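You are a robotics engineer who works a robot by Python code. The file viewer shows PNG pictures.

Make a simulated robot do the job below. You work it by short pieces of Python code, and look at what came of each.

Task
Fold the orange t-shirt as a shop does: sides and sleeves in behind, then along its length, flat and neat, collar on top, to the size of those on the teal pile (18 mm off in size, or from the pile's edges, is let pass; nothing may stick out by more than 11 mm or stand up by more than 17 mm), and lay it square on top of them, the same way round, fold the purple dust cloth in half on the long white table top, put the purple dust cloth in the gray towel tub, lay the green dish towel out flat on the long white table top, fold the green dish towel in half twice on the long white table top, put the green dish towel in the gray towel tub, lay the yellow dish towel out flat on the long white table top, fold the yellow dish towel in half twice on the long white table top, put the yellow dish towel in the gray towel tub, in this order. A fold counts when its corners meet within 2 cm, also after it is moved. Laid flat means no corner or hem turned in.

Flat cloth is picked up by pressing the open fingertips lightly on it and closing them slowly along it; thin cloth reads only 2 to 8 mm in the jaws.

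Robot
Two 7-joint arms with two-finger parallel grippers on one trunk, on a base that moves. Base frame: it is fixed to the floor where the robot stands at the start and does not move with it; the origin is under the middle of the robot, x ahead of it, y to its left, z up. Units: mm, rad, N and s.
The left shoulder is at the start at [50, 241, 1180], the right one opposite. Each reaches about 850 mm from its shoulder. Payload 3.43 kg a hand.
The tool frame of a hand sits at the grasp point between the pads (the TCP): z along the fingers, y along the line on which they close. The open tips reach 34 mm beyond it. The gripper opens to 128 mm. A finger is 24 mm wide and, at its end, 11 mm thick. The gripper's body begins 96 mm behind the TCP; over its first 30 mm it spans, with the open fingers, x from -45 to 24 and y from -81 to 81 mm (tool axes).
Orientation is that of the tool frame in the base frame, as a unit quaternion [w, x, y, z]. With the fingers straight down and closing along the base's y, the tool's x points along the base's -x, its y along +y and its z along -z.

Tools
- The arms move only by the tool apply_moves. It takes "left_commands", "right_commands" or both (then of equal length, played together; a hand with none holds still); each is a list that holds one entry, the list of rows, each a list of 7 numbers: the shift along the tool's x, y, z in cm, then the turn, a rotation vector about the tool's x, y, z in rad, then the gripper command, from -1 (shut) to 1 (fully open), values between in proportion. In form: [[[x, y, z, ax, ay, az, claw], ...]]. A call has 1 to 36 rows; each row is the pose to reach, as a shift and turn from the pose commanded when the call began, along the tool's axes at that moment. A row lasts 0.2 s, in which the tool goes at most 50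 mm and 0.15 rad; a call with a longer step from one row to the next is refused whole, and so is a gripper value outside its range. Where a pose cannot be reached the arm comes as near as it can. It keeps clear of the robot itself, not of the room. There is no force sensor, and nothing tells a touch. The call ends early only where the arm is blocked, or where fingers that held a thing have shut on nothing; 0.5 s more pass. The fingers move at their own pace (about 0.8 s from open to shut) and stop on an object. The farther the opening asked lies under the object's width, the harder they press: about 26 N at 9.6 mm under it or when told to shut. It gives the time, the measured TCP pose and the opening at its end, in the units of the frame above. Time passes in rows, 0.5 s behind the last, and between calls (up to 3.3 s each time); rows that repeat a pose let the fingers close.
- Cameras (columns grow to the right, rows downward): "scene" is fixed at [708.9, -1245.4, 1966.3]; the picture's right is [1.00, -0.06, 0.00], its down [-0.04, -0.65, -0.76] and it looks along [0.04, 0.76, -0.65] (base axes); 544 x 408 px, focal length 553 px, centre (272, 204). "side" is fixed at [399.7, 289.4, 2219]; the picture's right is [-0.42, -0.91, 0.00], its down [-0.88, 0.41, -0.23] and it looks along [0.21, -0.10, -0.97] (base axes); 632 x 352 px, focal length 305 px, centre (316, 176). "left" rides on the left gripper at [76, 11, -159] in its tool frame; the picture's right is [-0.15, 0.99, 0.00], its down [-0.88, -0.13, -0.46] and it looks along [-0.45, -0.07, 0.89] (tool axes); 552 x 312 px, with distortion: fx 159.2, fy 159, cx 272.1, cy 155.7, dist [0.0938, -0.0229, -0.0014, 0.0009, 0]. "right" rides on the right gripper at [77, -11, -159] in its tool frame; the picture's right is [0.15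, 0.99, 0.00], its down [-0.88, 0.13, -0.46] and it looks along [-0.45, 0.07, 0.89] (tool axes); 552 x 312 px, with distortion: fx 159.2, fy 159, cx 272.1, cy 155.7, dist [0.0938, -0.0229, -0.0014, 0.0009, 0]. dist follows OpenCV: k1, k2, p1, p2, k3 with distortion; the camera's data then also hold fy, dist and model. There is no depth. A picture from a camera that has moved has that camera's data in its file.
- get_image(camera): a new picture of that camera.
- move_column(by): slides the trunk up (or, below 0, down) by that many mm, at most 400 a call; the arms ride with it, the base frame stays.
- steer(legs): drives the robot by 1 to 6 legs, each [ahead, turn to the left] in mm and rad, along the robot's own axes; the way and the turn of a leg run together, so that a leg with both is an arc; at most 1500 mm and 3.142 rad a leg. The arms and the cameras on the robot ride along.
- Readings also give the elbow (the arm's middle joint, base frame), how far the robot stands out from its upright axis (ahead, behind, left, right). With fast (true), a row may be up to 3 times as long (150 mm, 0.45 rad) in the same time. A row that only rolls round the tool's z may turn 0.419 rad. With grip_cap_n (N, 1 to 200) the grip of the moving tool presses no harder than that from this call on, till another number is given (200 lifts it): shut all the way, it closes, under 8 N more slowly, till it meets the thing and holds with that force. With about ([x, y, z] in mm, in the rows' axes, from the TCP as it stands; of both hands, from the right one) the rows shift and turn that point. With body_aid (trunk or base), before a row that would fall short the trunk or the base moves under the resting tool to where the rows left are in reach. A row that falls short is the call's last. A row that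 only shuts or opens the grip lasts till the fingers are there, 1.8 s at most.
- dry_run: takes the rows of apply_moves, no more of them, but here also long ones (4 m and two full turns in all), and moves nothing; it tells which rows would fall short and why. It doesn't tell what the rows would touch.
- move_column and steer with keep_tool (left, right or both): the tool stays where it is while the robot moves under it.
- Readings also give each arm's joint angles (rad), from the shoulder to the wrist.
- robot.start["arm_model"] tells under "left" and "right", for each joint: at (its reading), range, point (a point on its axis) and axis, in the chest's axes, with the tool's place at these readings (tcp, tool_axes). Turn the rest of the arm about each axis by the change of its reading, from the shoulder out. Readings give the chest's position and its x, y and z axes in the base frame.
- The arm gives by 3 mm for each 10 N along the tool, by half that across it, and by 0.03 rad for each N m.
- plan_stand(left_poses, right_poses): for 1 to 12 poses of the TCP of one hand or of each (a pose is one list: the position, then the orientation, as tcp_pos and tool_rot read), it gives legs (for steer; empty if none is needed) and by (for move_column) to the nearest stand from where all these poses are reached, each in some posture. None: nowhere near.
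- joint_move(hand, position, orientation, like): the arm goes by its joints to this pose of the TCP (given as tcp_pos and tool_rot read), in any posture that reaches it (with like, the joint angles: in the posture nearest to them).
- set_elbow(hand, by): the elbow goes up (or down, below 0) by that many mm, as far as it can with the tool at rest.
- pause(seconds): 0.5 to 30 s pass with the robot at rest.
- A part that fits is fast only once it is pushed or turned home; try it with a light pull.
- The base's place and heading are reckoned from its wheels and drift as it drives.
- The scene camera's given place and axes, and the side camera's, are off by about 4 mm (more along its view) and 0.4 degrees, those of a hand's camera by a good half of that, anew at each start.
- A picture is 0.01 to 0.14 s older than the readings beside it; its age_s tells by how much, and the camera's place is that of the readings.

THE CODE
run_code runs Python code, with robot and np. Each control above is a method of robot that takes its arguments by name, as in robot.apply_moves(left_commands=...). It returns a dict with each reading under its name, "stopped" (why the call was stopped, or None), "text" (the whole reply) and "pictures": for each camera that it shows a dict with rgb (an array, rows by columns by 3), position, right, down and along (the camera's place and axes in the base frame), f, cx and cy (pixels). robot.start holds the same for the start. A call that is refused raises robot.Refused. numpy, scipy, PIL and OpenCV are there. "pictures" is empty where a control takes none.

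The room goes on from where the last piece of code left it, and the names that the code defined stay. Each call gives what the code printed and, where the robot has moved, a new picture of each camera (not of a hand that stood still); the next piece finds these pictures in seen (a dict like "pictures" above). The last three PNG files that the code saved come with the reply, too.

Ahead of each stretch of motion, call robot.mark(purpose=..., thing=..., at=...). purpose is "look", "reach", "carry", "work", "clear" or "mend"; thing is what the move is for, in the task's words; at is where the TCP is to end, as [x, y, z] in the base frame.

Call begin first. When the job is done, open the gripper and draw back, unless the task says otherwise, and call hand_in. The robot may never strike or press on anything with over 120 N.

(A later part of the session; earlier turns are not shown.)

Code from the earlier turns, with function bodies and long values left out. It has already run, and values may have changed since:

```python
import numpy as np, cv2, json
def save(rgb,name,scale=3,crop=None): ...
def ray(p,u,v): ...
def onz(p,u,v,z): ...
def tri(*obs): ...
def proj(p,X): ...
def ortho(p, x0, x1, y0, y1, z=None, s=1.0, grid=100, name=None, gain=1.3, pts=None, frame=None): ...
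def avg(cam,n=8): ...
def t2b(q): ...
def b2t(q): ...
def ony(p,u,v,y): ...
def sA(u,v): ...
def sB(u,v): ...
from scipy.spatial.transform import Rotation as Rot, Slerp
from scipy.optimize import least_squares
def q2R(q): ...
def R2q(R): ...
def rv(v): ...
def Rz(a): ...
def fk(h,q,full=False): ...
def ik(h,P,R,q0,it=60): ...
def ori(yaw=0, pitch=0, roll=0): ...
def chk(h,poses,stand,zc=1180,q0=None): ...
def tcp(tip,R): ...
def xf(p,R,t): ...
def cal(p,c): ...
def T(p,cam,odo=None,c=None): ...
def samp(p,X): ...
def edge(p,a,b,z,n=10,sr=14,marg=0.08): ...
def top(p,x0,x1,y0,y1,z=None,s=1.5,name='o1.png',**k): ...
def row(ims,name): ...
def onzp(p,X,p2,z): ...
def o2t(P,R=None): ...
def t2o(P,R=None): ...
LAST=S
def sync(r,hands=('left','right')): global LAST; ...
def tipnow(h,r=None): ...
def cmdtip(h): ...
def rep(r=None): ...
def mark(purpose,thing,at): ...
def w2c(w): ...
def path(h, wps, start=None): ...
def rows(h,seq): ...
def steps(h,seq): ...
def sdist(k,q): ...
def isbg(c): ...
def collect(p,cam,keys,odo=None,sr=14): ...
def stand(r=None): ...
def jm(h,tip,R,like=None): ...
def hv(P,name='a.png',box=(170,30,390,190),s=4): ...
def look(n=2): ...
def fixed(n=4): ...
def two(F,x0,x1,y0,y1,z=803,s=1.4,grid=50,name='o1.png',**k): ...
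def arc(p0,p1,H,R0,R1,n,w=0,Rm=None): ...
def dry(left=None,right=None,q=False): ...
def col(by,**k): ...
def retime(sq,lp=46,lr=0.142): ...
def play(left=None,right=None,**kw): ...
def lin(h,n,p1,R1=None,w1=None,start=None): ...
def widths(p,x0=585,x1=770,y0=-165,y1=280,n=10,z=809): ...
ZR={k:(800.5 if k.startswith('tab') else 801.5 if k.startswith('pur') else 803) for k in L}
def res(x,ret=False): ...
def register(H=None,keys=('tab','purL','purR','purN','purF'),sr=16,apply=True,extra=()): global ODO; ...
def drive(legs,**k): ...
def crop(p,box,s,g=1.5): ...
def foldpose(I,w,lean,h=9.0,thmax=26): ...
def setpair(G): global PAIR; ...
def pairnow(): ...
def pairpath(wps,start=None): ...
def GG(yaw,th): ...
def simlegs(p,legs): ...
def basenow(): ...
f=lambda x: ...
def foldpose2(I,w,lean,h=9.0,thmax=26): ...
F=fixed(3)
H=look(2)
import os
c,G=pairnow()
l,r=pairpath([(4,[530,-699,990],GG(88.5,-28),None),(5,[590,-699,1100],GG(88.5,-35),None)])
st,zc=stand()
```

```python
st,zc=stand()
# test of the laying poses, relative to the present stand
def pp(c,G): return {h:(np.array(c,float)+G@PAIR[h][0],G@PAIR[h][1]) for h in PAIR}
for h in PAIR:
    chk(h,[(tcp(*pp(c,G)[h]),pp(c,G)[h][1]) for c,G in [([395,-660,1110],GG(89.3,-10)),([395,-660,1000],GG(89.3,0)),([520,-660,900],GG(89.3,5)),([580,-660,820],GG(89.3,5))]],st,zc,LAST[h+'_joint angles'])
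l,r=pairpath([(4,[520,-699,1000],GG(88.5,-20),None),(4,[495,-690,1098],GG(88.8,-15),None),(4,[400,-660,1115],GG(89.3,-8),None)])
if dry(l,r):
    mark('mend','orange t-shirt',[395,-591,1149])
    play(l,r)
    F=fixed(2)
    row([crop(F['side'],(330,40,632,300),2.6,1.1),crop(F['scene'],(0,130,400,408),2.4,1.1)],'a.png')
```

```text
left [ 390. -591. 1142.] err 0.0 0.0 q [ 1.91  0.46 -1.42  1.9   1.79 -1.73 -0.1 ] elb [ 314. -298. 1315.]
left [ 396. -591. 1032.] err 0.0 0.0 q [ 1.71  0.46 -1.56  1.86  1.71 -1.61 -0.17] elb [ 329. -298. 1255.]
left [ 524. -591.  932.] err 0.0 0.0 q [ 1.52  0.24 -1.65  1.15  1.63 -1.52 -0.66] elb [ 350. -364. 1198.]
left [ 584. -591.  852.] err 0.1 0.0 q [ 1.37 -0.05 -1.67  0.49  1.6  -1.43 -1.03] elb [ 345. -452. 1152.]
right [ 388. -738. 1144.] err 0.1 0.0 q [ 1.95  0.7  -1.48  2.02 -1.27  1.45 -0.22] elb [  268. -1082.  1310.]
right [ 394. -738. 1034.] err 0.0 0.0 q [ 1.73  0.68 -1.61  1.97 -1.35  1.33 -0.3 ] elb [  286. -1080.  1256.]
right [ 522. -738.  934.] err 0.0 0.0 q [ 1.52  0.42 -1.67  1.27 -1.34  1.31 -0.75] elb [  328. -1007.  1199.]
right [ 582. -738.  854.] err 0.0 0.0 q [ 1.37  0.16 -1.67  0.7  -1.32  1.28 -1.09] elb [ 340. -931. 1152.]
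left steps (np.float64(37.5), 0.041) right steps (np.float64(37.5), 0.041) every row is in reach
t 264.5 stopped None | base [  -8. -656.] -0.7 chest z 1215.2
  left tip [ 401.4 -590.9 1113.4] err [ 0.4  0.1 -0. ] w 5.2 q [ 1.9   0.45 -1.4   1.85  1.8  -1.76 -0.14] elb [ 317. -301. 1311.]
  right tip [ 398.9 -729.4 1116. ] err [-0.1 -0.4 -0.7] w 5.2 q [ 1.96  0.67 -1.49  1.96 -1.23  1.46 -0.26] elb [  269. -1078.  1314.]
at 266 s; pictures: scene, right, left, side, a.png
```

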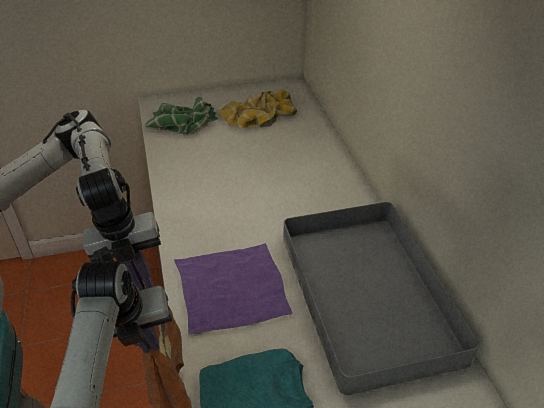

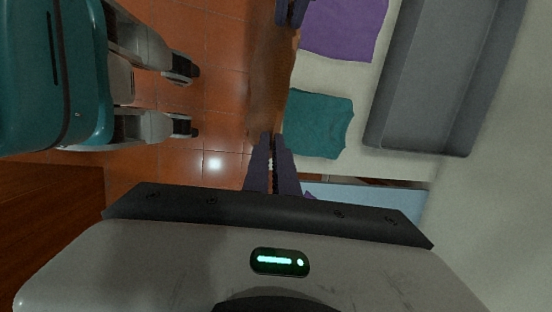

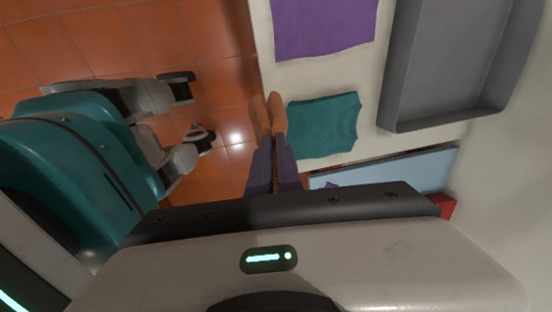

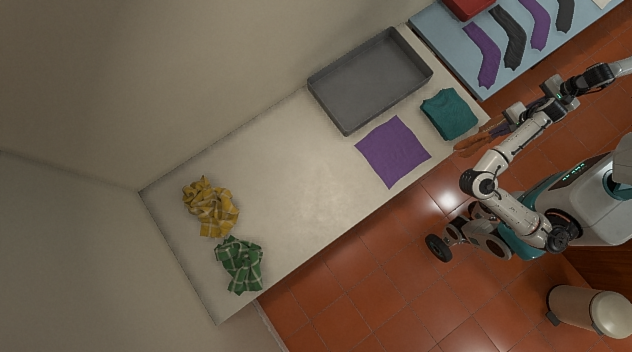

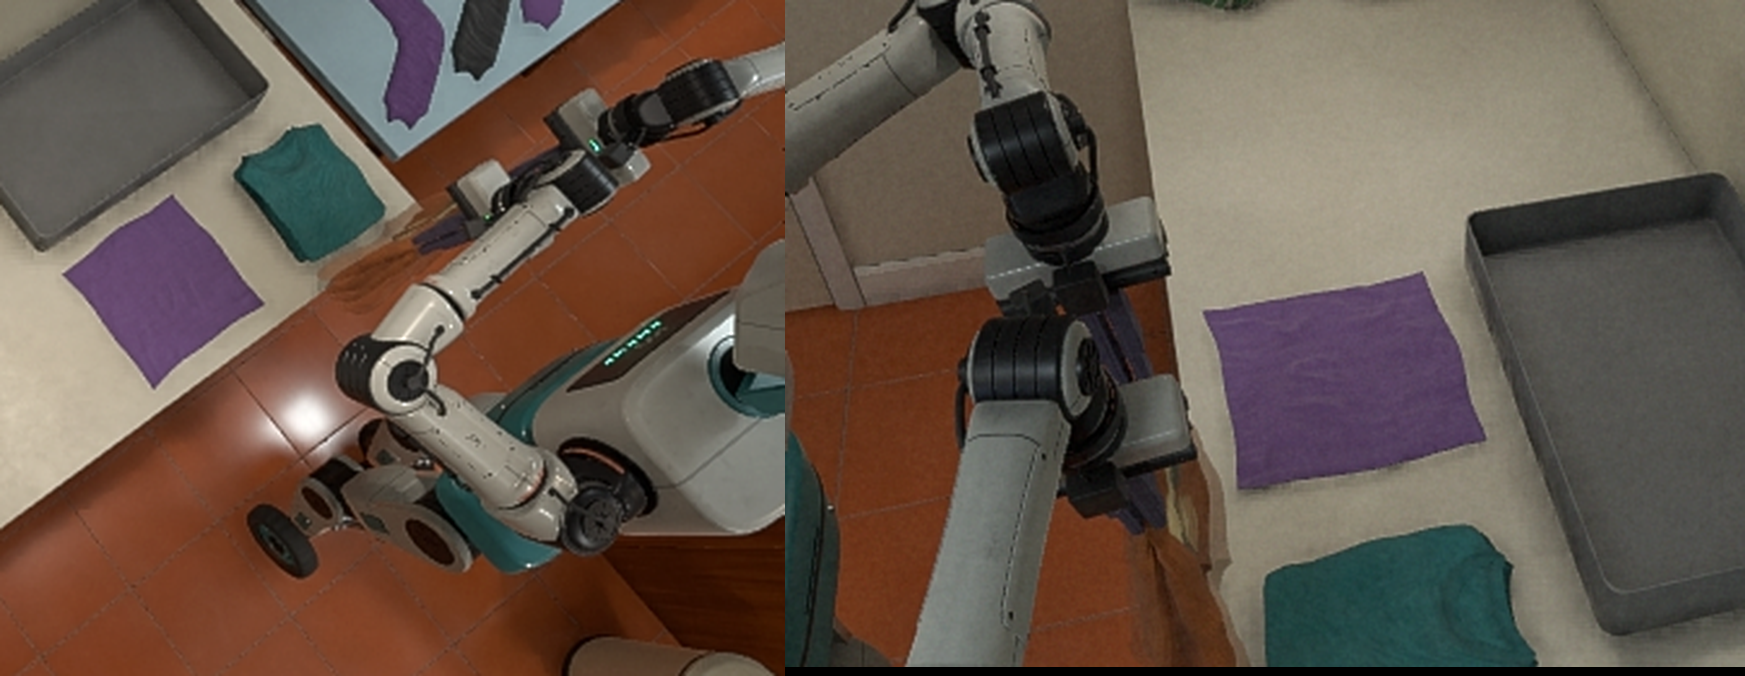

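```python
b=basenow();print(b)
def legs_to(X,Y,hd=0,r1=0,r2=0,sgn=1):
    b=basenow()
    def L(x): th,d=x;t1=th-b[2];t2=np.radians(hd)-th;return [[r1*abs(t1),t1],[d,0],[r2*abs(t2),t2]]
    th0=np.arctan2(sgn*(Y-b[1]),sgn*(X-b[0]))
    r=least_squares(lambda x:simlegs(b,L(x))[-1][:2]-[X,Y],[th0,sgn*np.hypot(X-b[0],Y-b[1])]);return L(r.x)
Lg=legs_to(30,-60,0);print(Lg,simlegs(b,Lg))
mark('mend','orange t-shirt',[438,9,1148])
drive(Lg)
H=look(3);register(H,keys=('tab','purL','purR','purN','purF'),sr=24)
rep()
F=fixed(2)
hv(H,'b.png',box=(60,0,500,312),s=2)
```

```text
[  -8.079 -656.41    -0.011]
[[np.float64(0.0), np.float64(1.5184199907123654)], [np.float64(597.6242118678409), 0], [np.float64(0.0), np.float64(-1.507035610539673)]] [[  -8.079 -656.41     1.507]
 [  30.     -60.       1.507]
 [  30.     -60.       0.   ]]
t 277.4 stopped None | base [ 19. -67.] 0.9 chest z 1215.2
  left tip [ 428.4    7.4 1112.8] err [0. 0. 0.] w 4.6 q [ 1.9   0.45 -1.4   1.84  1.8  -1.76 -0.13] elb [ 335.  293. 1311.]
  right tip [ 431.1 -131.4 1116. ] err [0. 0. 0.] w 4.6 q [ 1.96  0.67 -1.49  1.95 -1.23  1.46 -0.26] elb [ 312. -484. 1313.]
register n [14, 10] base shift [7.2 0.8] turn deg 0.11 rms 0.92
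t 277.4 stopped None | base [ 26. -67.] 1.0 chest z 1215.2
  left tip [ 435.5    9.  1112.8] err [0. 0. 0.] w 4.6 q [ 1.9   0.45 -1.4   1.84  1.8  -1.76 -0.13] elb [ 342.  295. 1311.]
  right tip [ 438.4 -129.8 1116. ] err [0. 0. 0.] w 4.6 q [ 1.96  0.67 -1.49  1.95 -1.23  1.46 -0.26] elb [ 320. -482. 1313.]
at 278 s; pictures: scene, right, left, side, b.png
```

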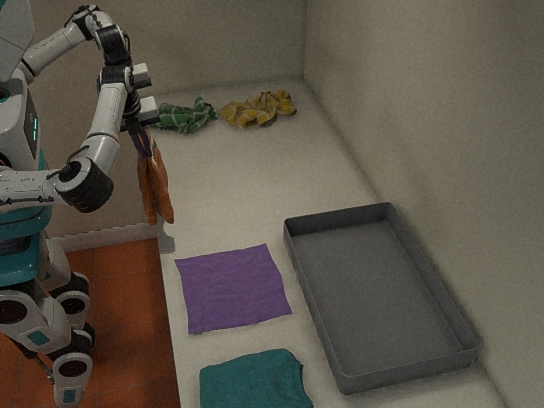

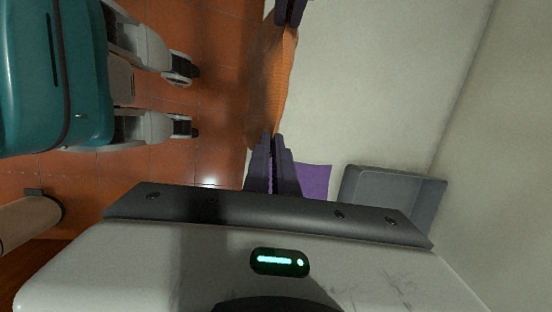

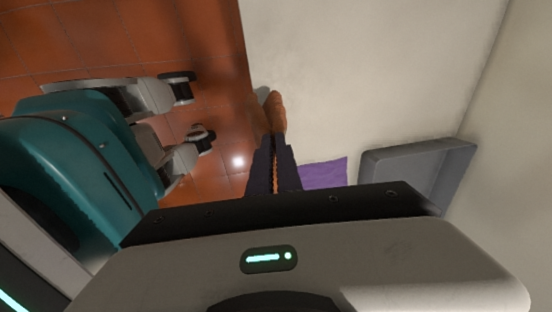

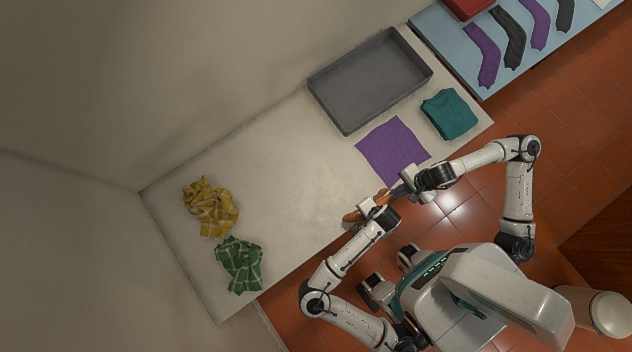

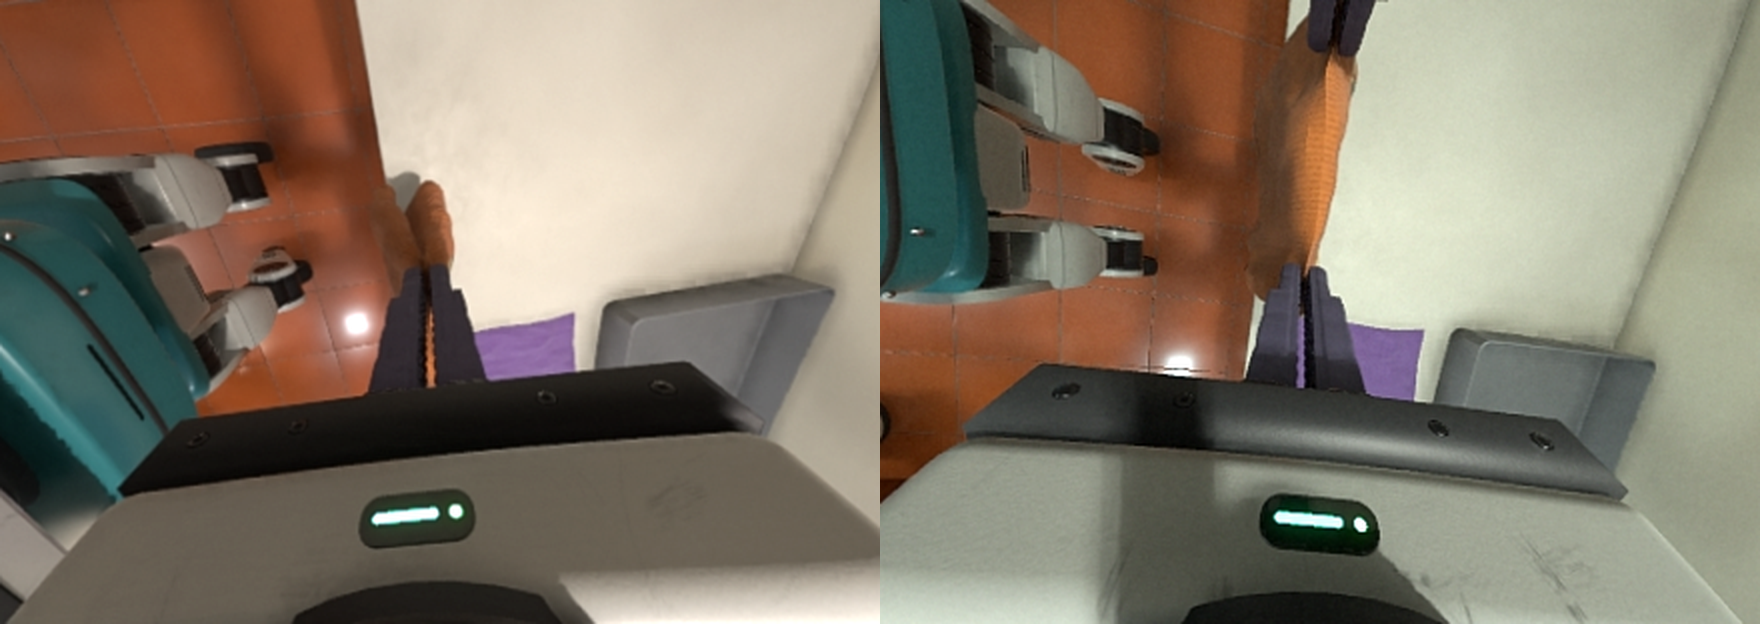

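```python
F=fixed(6)
row([crop(F['scene'],(110,120,210,260),7,1.5),crop(F['side'],(320,165,420,245),9,1.4)],'a.png')
sc=F['scene']
for P in [(437,-160,1115),(437,-160,900),(437,-160,860),(427,-160,800),(400,-160,860),(470,-160,860),(437,40,860)]:
    u,v=proj(sc,P);print(P,((u-110)*7).round(),((v-120)*7).round())
```

```text
(437, -160, 1115) 256.0 298.0
(437, -160, 900) 335.0 725.0
(437, -160, 860) 348.0 796.0
(427, -160, 800) 343.0 903.0
(400, -160, 860) 258.0 811.0
(470, -160, 860) 429.0 782.0
(437, 40, 860) 306.0 496.0
at 278 s; pictures: a.png
```

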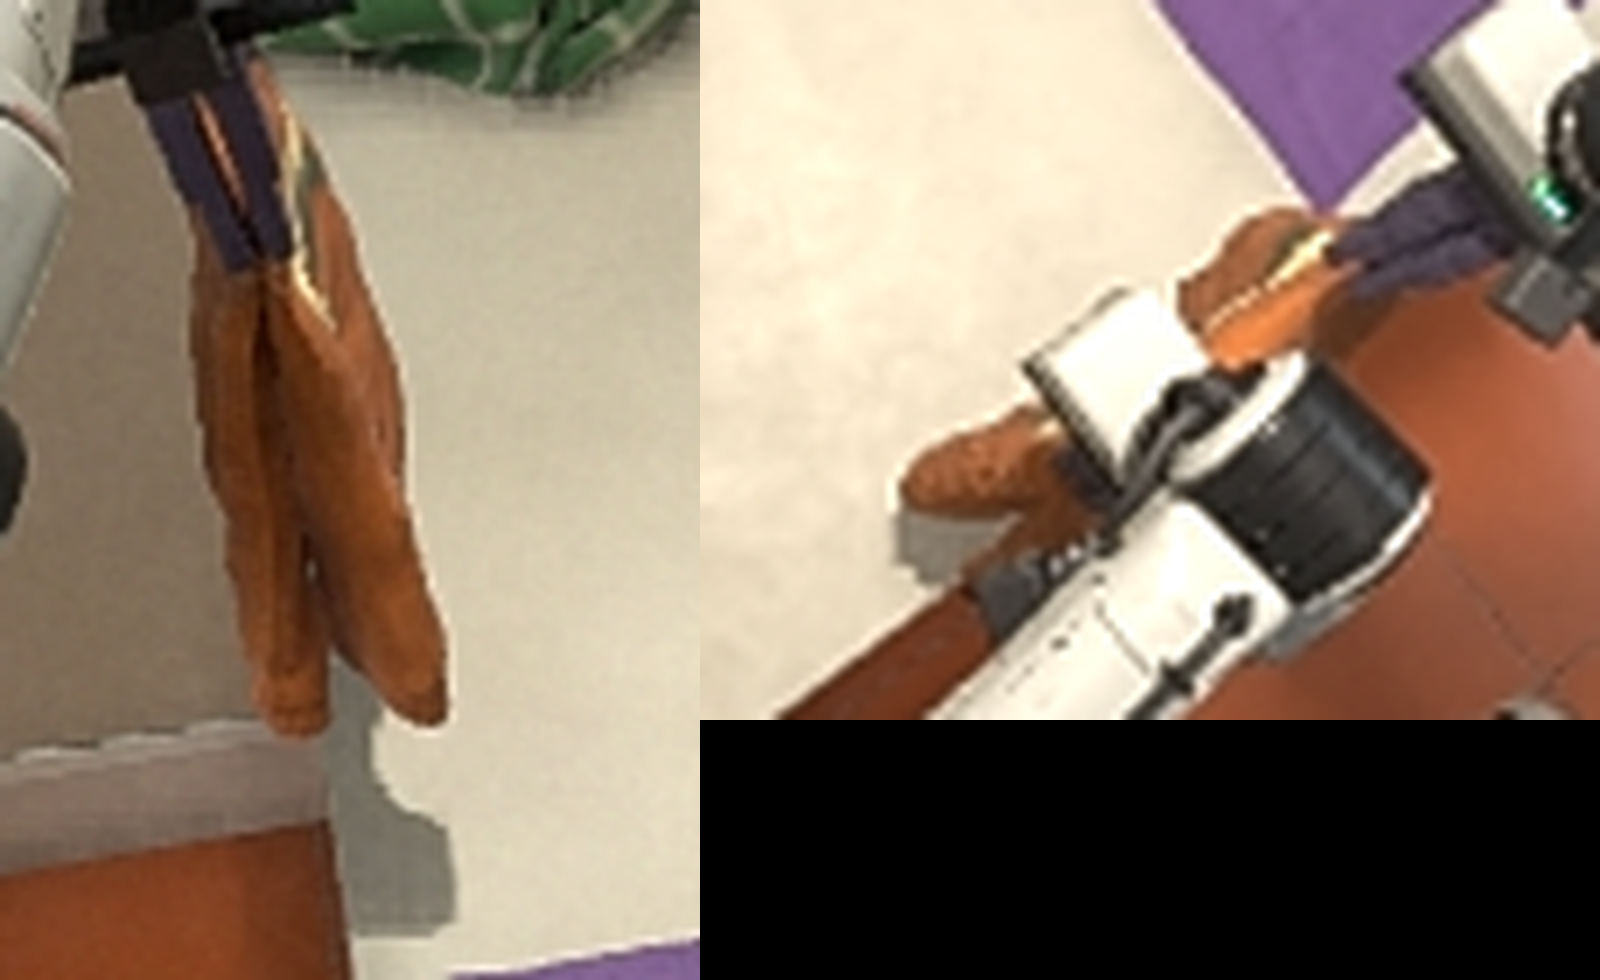

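```python
c,G=pairnow();print(c)
Y=-61
l,r=pairpath([(3,[385,Y,1085],GG(90,-5),None),(4,[380,Y,975],GG(90,0),None),(2,[430,Y,975],GG(90,3),None),(2,[492,Y,962],GG(90,6),None),(2,[547,Y,926],GG(90,8),None),(2,[583,Y,874],GG(90,9),None),(2,[592,Y,842],GG(90,9),None)])
if dry(l,r):
    mark('mend','orange t-shirt',[597,8,875])
    play(l,r)
    F=fixed(4);H=look(2)
    row([crop(F['scene'],(110,140,290,280),5,1.3),crop(F['side'],(290,130,430,245),6,1.2)],'a.png')
    hv(H,'b.png',box=(60,0,500,250),s=2)
```

```text
[ 437.067  -60.003 1114.447]
left steps (np.float64(36.9), 0.027) right steps (np.float64(36.9), 0.027) every row is in reach
t 282.2 stopped None | base [ 26. -67.] 1.0 chest z 1214.7
  left tip [592.    8.2 840.4] err [0.3 0.2 0. ] w 4.2 q [ 1.41  0.   -1.66  0.61  1.64 -1.51 -0.98] elb [ 379.  158. 1163.]
  right tip [ 592.4 -130.3  844.3] err [ 0.  -0.2  0.6] w 4.5 q [ 1.42  0.24 -1.68  0.85 -1.28  1.33 -0.98] elb [ 384. -359. 1165.]
at 282 s; pictures: scene, right, left, side, a.png, b.png
```

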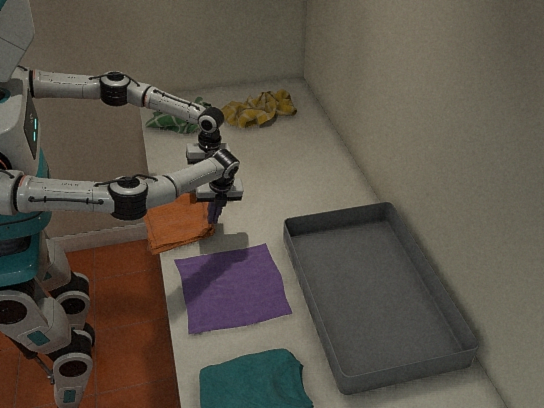

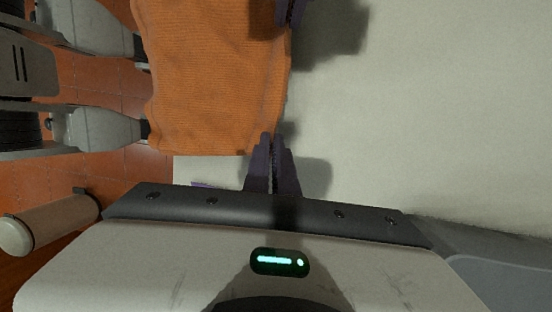

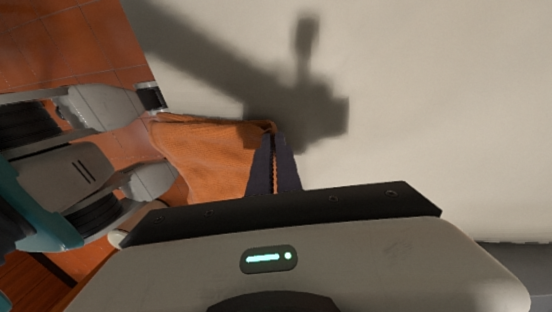

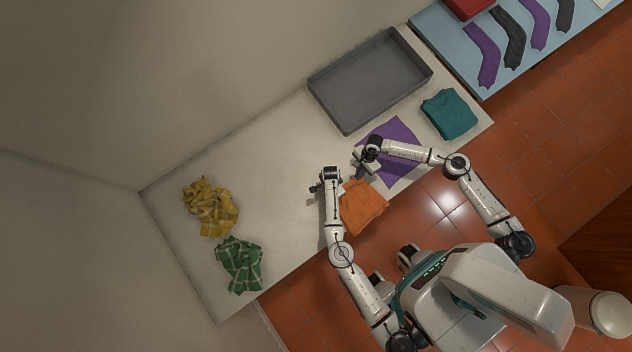

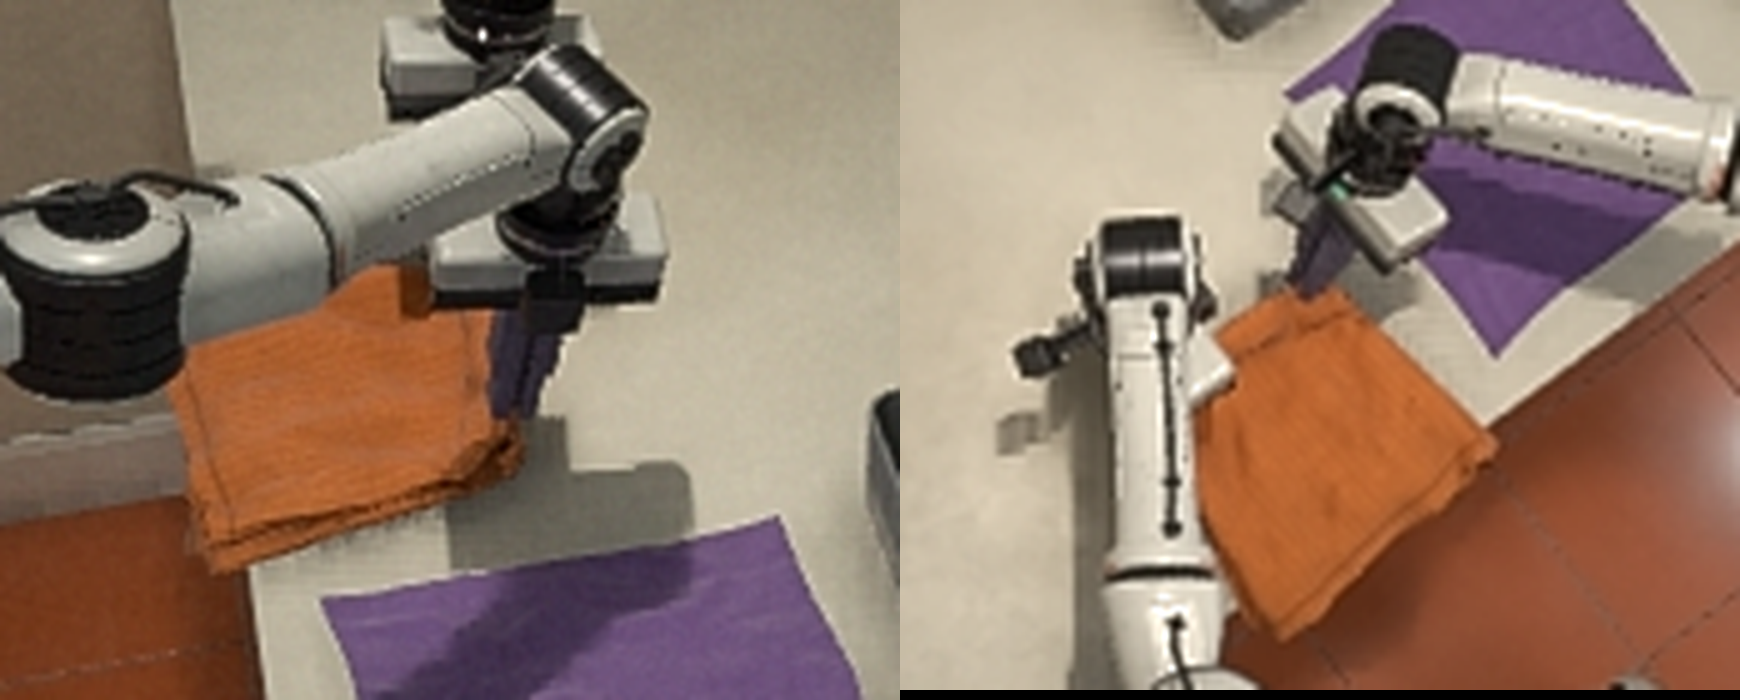

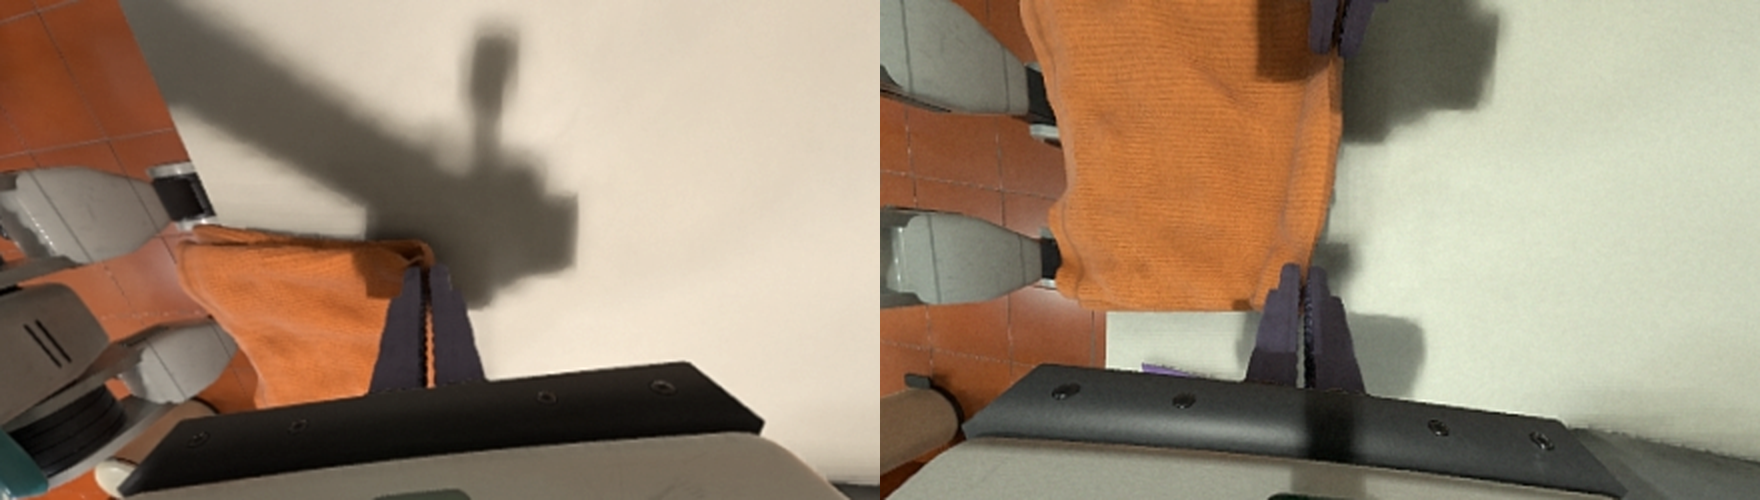

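```python
F=fixed(8);H=look(4);HT={c:T(H[c],c) for c in H}
two(F,340,660,-220,100,z=812,s=2.7,name='a.png',grid=20)
two(HT,340,660,-220,100,z=812,s=2.7,name='b.png',grid=20)
row([crop(F['scene'],(135,195,195,265),12,1.4),crop(H['left'],(135,95,235,175),10,1.1)],'c.png')
```

```text
at 282 s; pictures: a.png, b.png, c.png
```

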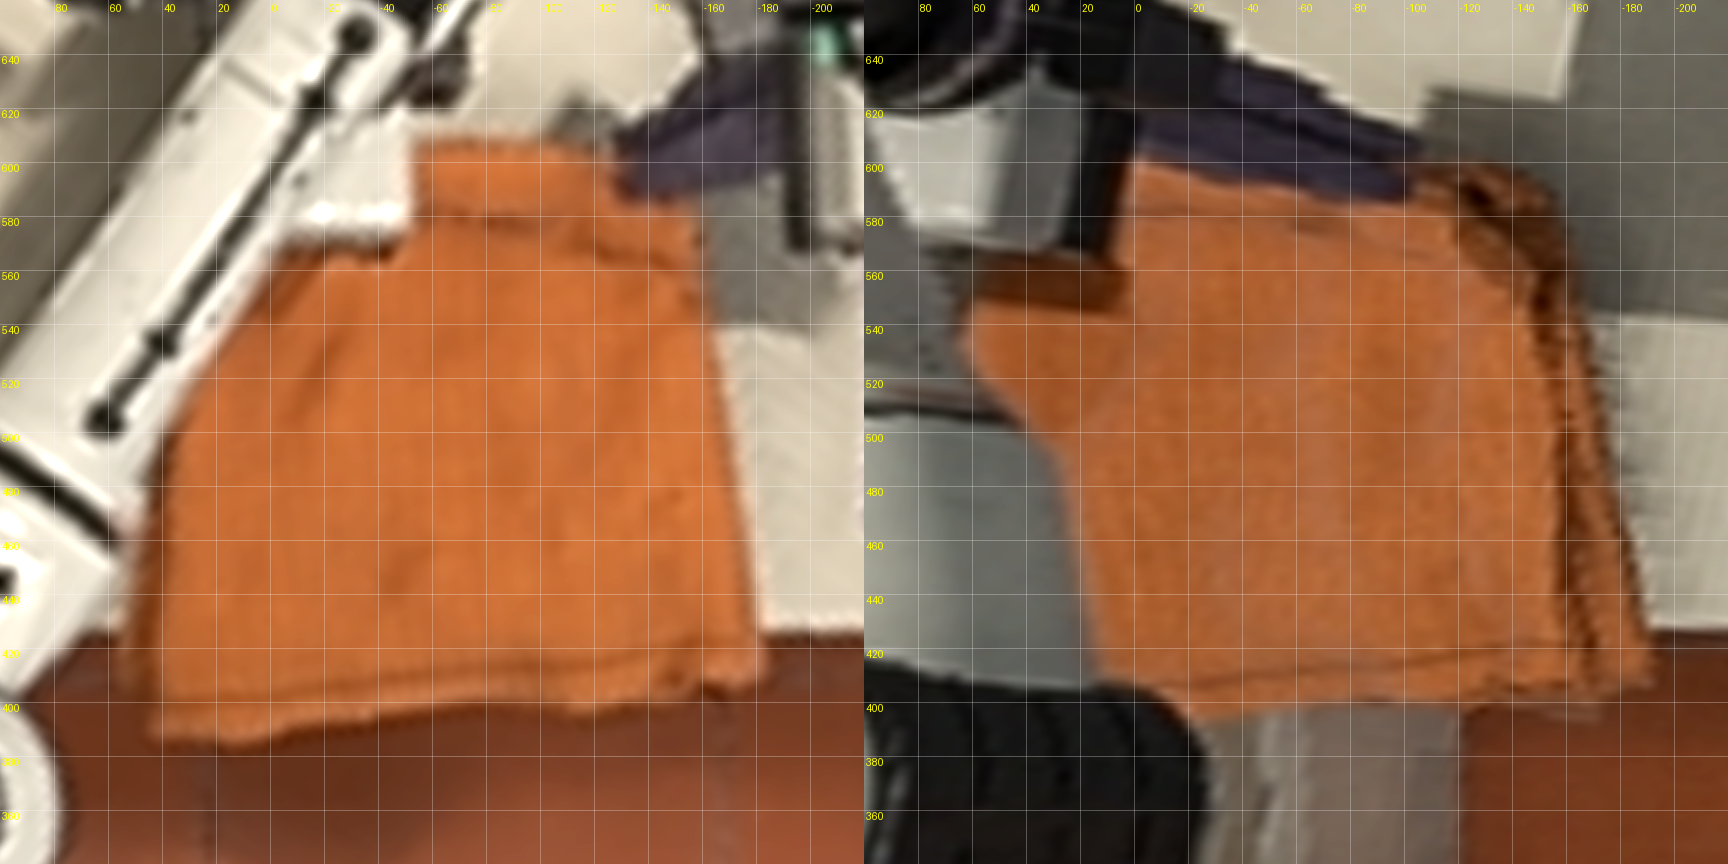

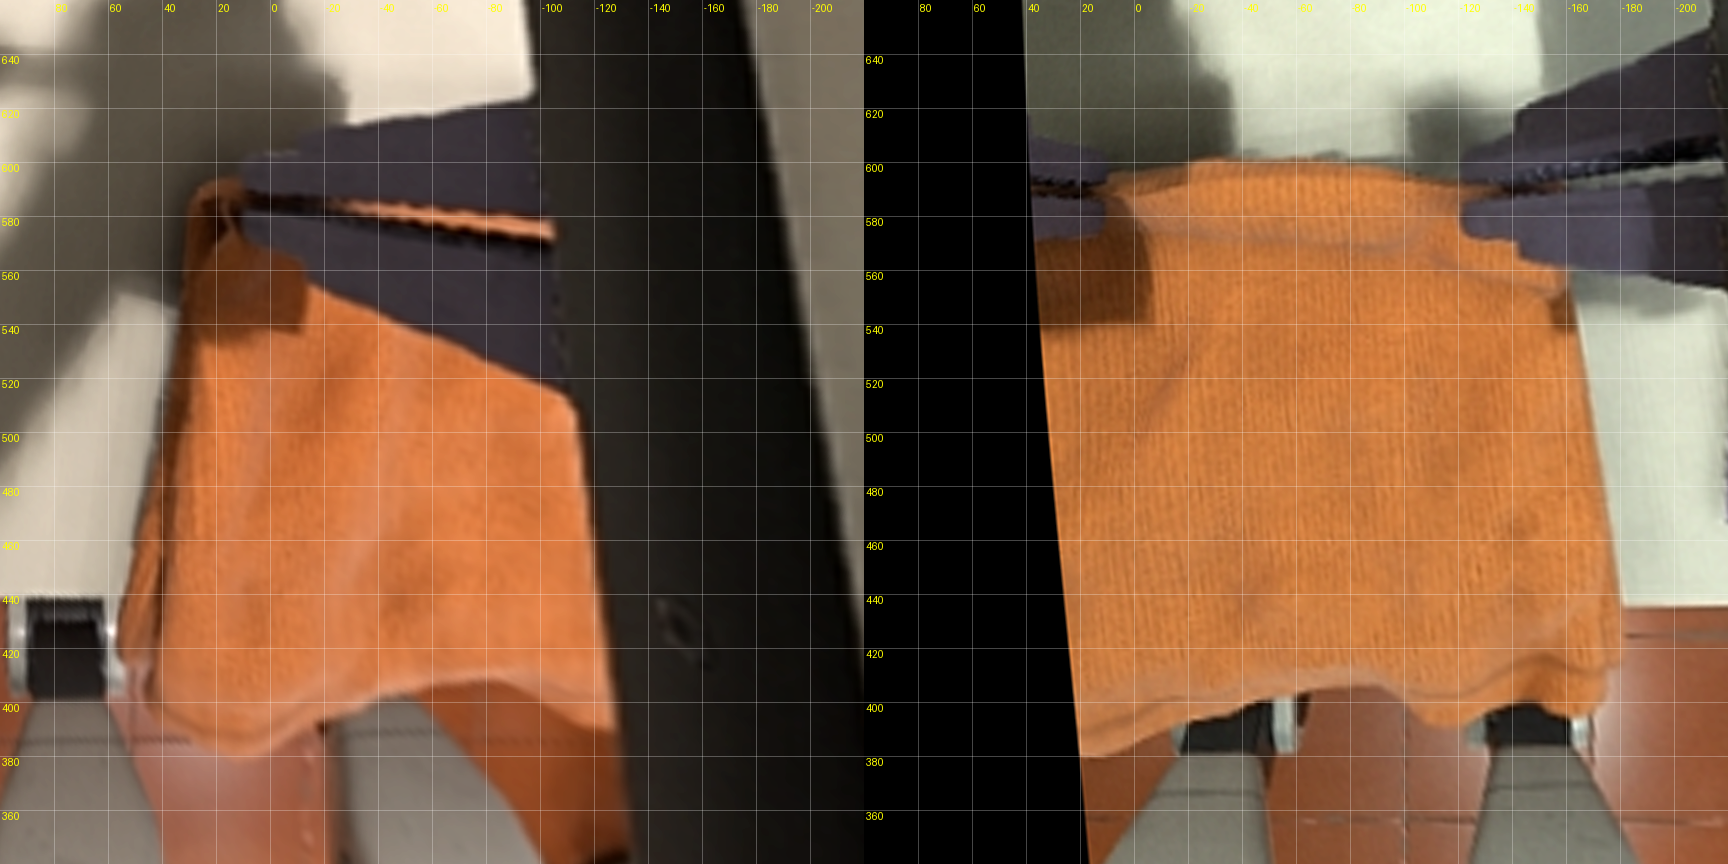

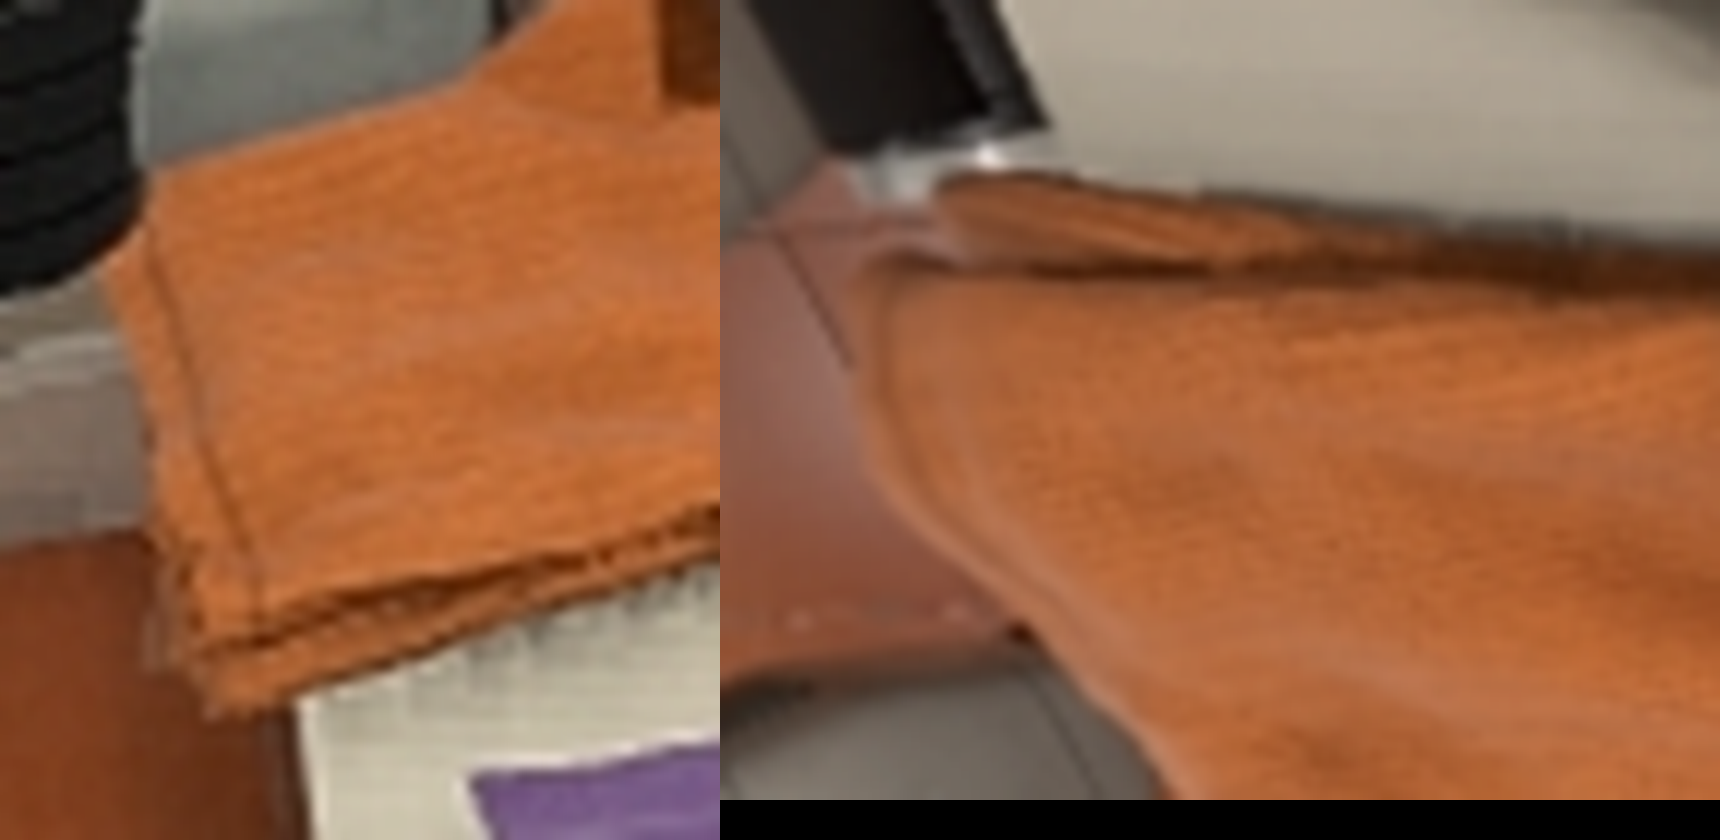

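```python
print([np.round(j['range'],2).tolist() for j in robot.start['arm_model']['right']['joints']] if 'joints' in robot.start['arm_model']['right'] else robot.start['arm_model']['right'])
def fw(h,pitch,toe=12,yaw=0):
    # closing in the X-z plane, camera outward; pitch>0 fingers forward; toe: fingers lean inward
    s=1 if h=='left' else -1
    return Rz(np.radians(yaw))@rv([0,-np.radians(pitch),0])@rv([-s*np.radians(toe),0,0])@ori(-90*s)
print(fw('left',90).round(2),fw('right',90).round(2))
qL=np.array(LAST['left_joint angles']);qR=np.array([1.42,0.24,-1.68,0.85,-1.28+np.pi,-1.33,-0.98])
for bx,zc in[(-60,1215),(-120,1215),(-120,1130)]:
  print(bx,zc)
  for h,q,y in(('left',qL,-3),('right',qR,-127)):
    chk(h,[(tcp([x,y,z],fw(h,p)),fw(h,p)) for x,z,p in[(450,920,10),(420,880,40),(400,830,65),(418,815,75),(418,815,88)]],(bx,-67,1),zc,q)
```

```text
{'at': [2.13593, 0.22113, -1.5509, 1.59087, -1.01334, 1.69367, -1.72997], 'range': [[-1.15192, 2.96706], [-0.40143, 2.56563], [-2.56563, 2.56563], [0.03491, 2.51327], [-2.86234, 2.86234], [-2.00713, 2.00713], [-3.00197, 3.00197]], 'point': [[50.0, -176.8, 0.0], [50.0, -241.2, 0.0], [126.6, -261.6, 48.6], [308.9, -289.6, 164.6], [340.6, -199.6, 187.0], [372.9, 0.3, 212.3], [372.9, 0.3, 157.3]], 'axis': [[0.0, -1.0, 0.0], [0.5355, 0.0, -0.8445], [0.824, -0.2194, 0.5224], [-0.5391, -0.0194, 0.842], [0.158, 0.9797, 0.1238], [-0.9872, 0.1592, -0.0001], [0.0003, 0.0012, -1.0]], 'slides': [False, False, False, False, False, False, False], 'tcp': [372.9, 0.5, -23.7], 'tool_axes': [[-1.0, 0.0008, -0.0003], [0.0008, 1.0, 0.0012], [0.0003, 0.0012, -1.0]]}
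[[ 0.21  0.    0.98]
 [ 0.98  0.   -0.21]
 [-0.    1.   -0.  ]] [[ 0.21 -0.    0.98]
 [-0.98  0.    0.21]
 [-0.   -1.   -0.  ]]
-60 1215
left [444.   4. 953.] err 0.0 0.0 q [ 1.53  0.52 -1.63  1.68  1.46 -1.23 -0.43] elb [ 262.  317. 1203.]
left [399.   4. 905.] err 0.0 0.0 q [ 1.37  0.62 -1.86  2.17  0.46 -1.21  0.18] elb [ 240.  344. 1158.]
left [370.   4. 844.] err 0.2 0.0 q [ 1.03  0.54 -2.09  2.07 -0.45 -1.43  0.44] elb [ 215.  322. 1065.]
left [386.   4. 824.] err 0.0 0.0 q [ 0.95  0.47 -2.14  1.87 -0.67 -1.46  0.54] elb [ 208.  305. 1041.]
left [385.   4. 816.] err 0.0 0.0 q [ 0.85  0.4  -2.18  1.65 -0.91 -1.57  0.63] elb [ 196.  283. 1013.]
right [ 444. -134.  953.] err 0.2 0.0 q [ 1.66  0.55 -1.79  1.71  1.53 -1.13 -0.39] elb [ 271. -447. 1234.]
right [ 399. -134.  905.] err 0.0 0.0 q [ 1.51  0.6  -2.01  2.19  0.46 -1.17  0.33] elb [ 262. -464. 1190.]
right [ 370. -134.  844.] err 0.2 0.0 q [ 1.15  0.48 -2.23  2.08 -0.38 -1.52  0.58] elb [ 249. -431. 1087.]
right [ 386. -134.  824.] err 0.0 0.0 q [ 1.04  0.42 -2.26  1.88 -0.6  -1.56  0.64] elb [ 239. -416. 1058.]
right [ 385. -134.  816.] err 0.0 0.0 q [ 0.91  0.36 -2.28  1.67 -0.83 -1.66  0.68] elb [ 221. -398. 1023.]
-120 1215
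left [444.   4. 953.] err 0.1 0.0 q [ 1.52  0.41 -1.61  1.39  1.52 -1.23 -0.63] elb [ 215.  286. 1201.]
left [399.   4. 905.] err 0.0 0.0 q [ 1.4   0.59 -1.82  1.97  0.56 -1.07  0.05] elb [ 187.  336. 1163.]
left [370.   4. 844.] err 0.0 0.0 q [ 1.04  0.55 -1.97  1.93 -0.38 -1.24  0.4 ] elb [ 156.  325. 1070.]
left [386.   4. 824.] err 0.0 0.0 q [ 0.95  0.49 -2.    1.73 -0.64 -1.26  0.52] elb [ 148.  307. 1043.]
left [385.   4. 816.] err 0.0 0.0 q [ 0.85  0.41 -2.03  1.53 -0.92 -1.37  0.65] elb [ 136.  285. 1015.]
right [ 444. -134.  953.] err 0.0 0.0 q [ 1.62  0.45 -1.76  1.43  1.61 -1.14 -0.6 ] elb [ 224. -419. 1226.]
right [ 399. -134.  905.] err 0.0 0.0 q [ 1.53  0.58 -1.97  2.    0.56 -1.03  0.2 ] elb [ 205. -458. 1195.]
right [ 370. -134.  844.] err 0.2 0.0 q [ 1.16  0.52 -2.12  1.95 -0.34 -1.32  0.53] elb [ 187. -441. 1094.]
right [ 386. -134.  824.] err 0.0 0.0 q [ 1.06  0.45 -2.15  1.75 -0.57 -1.36  0.63] elb [ 180. -422. 1065.]
right [ 385. -134.  816.] err 0.0 0.0 q [ 0.94  0.37 -2.19  1.54 -0.81 -1.49  0.73] elb [ 168. -400. 1033.]
-120 1130
left [444.   4. 953.] err 0.2 0.0 q [ 1.65  0.41 -1.54  1.38  1.61 -1.38 -0.63] elb [ 215.  286. 1155.]
left [399.   4. 905.] err 0.0 0.0 q [ 1.58  0.62 -1.74  2.05  0.79 -1.15 -0.02] elb [ 187.  343. 1129.]
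left [370.   4. 844.] err 0.0 0.0 q [ 1.26  0.59 -1.97  2.15 -0.17 -1.34  0.33] elb [ 176.  336. 1042.]
left [386.   4. 824.] err 0.0 0.0 q [ 1.16  0.54 -2.03  2.   -0.46 -1.36  0.43] elb [ 172.  324. 1013.]
left [385.   4. 816.] err 0.0 0.0 q [ 1.06  0.48 -2.09  1.84 -0.76 -1.46  0.52] elb [165. 308. 983.]
right [ 444. -134.  953.] err 0.0 0.0 q [ 1.75  0.45 -1.68  1.42  1.71 -1.29 -0.61] elb [ 219. -420. 1179.]
right [ 399. -134.  905.] err 0.0 0.0 q [ 1.72  0.62 -1.91  2.08  0.81 -1.08  0.1 ] elb [ 198. -468. 1164.]
right [ 370. -134.  844.] err 0.0 0.0 q [ 1.39  0.55 -2.12  2.17 -0.13 -1.4   0.47] elb [ 203. -451. 1071.]
right [ 386. -134.  824.] err 0.0 0.0 q [ 1.29  0.5  -2.18  2.02 -0.4  -1.45  0.55] elb [ 202. -437. 1040.]
right [ 385. -134.  816.] err 0.0 0.0 q [ 1.17  0.44 -2.24  1.86 -0.67 -1.58  0.61] elb [ 196. -419. 1006.]
at 282 s; pictures: none, as the robot has not moved
```

```python
l,r=pairpath([(3,[586,-61,824],GG(88.5,9),None)])
l+=path('left',[(3,l[-1][0]+[2,0,1],None,26),(3,[585,12,890],fw('left',0,5),40),(3,[530,10,925],fw('left',15,10),48)],start=l[-1])
r+=path('right',[(3,r[-1][0]+[2,0,1],None,26),(3,[580,-150,900],None,40),(3,[540,-230,985],Rz(np.radians(0))@rv([0,-.3,0])@ori(-90,15),48)],start=r[-1])
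if dry(l,r):
    mark('clear','orange t-shirt',[520,10,958])
    play(l,r)
    F=fixed(4);two(F,340,660,-220,100,z=812,s=2.7,name='a.png',grid=20)
```

```text
left steps (np.float64(32.1), 0.117) right steps (np.float64(51.0), 0.333) every row is in reach
t 287.1 stopped None | base [ 26. -67.] 1.0 chest z 1216.0
  left tip [530.    9.6 925.2] err [-0.  -0.4  0.2] w 48.4 q [ 1.53  0.58 -1.63  1.81  1.33 -1.25 -0.34] elb [ 340.  329. 1205.]
  right tip [ 539.4 -229.9  985. ] err [-0.6  0.1  0. ] w 47.7 q [ 1.88  0.49 -1.89  1.81 -1.7   1.53 -0.21] elb [ 355. -434. 1295.]
at 287 s; pictures: scene, right, left, side, a.png
```

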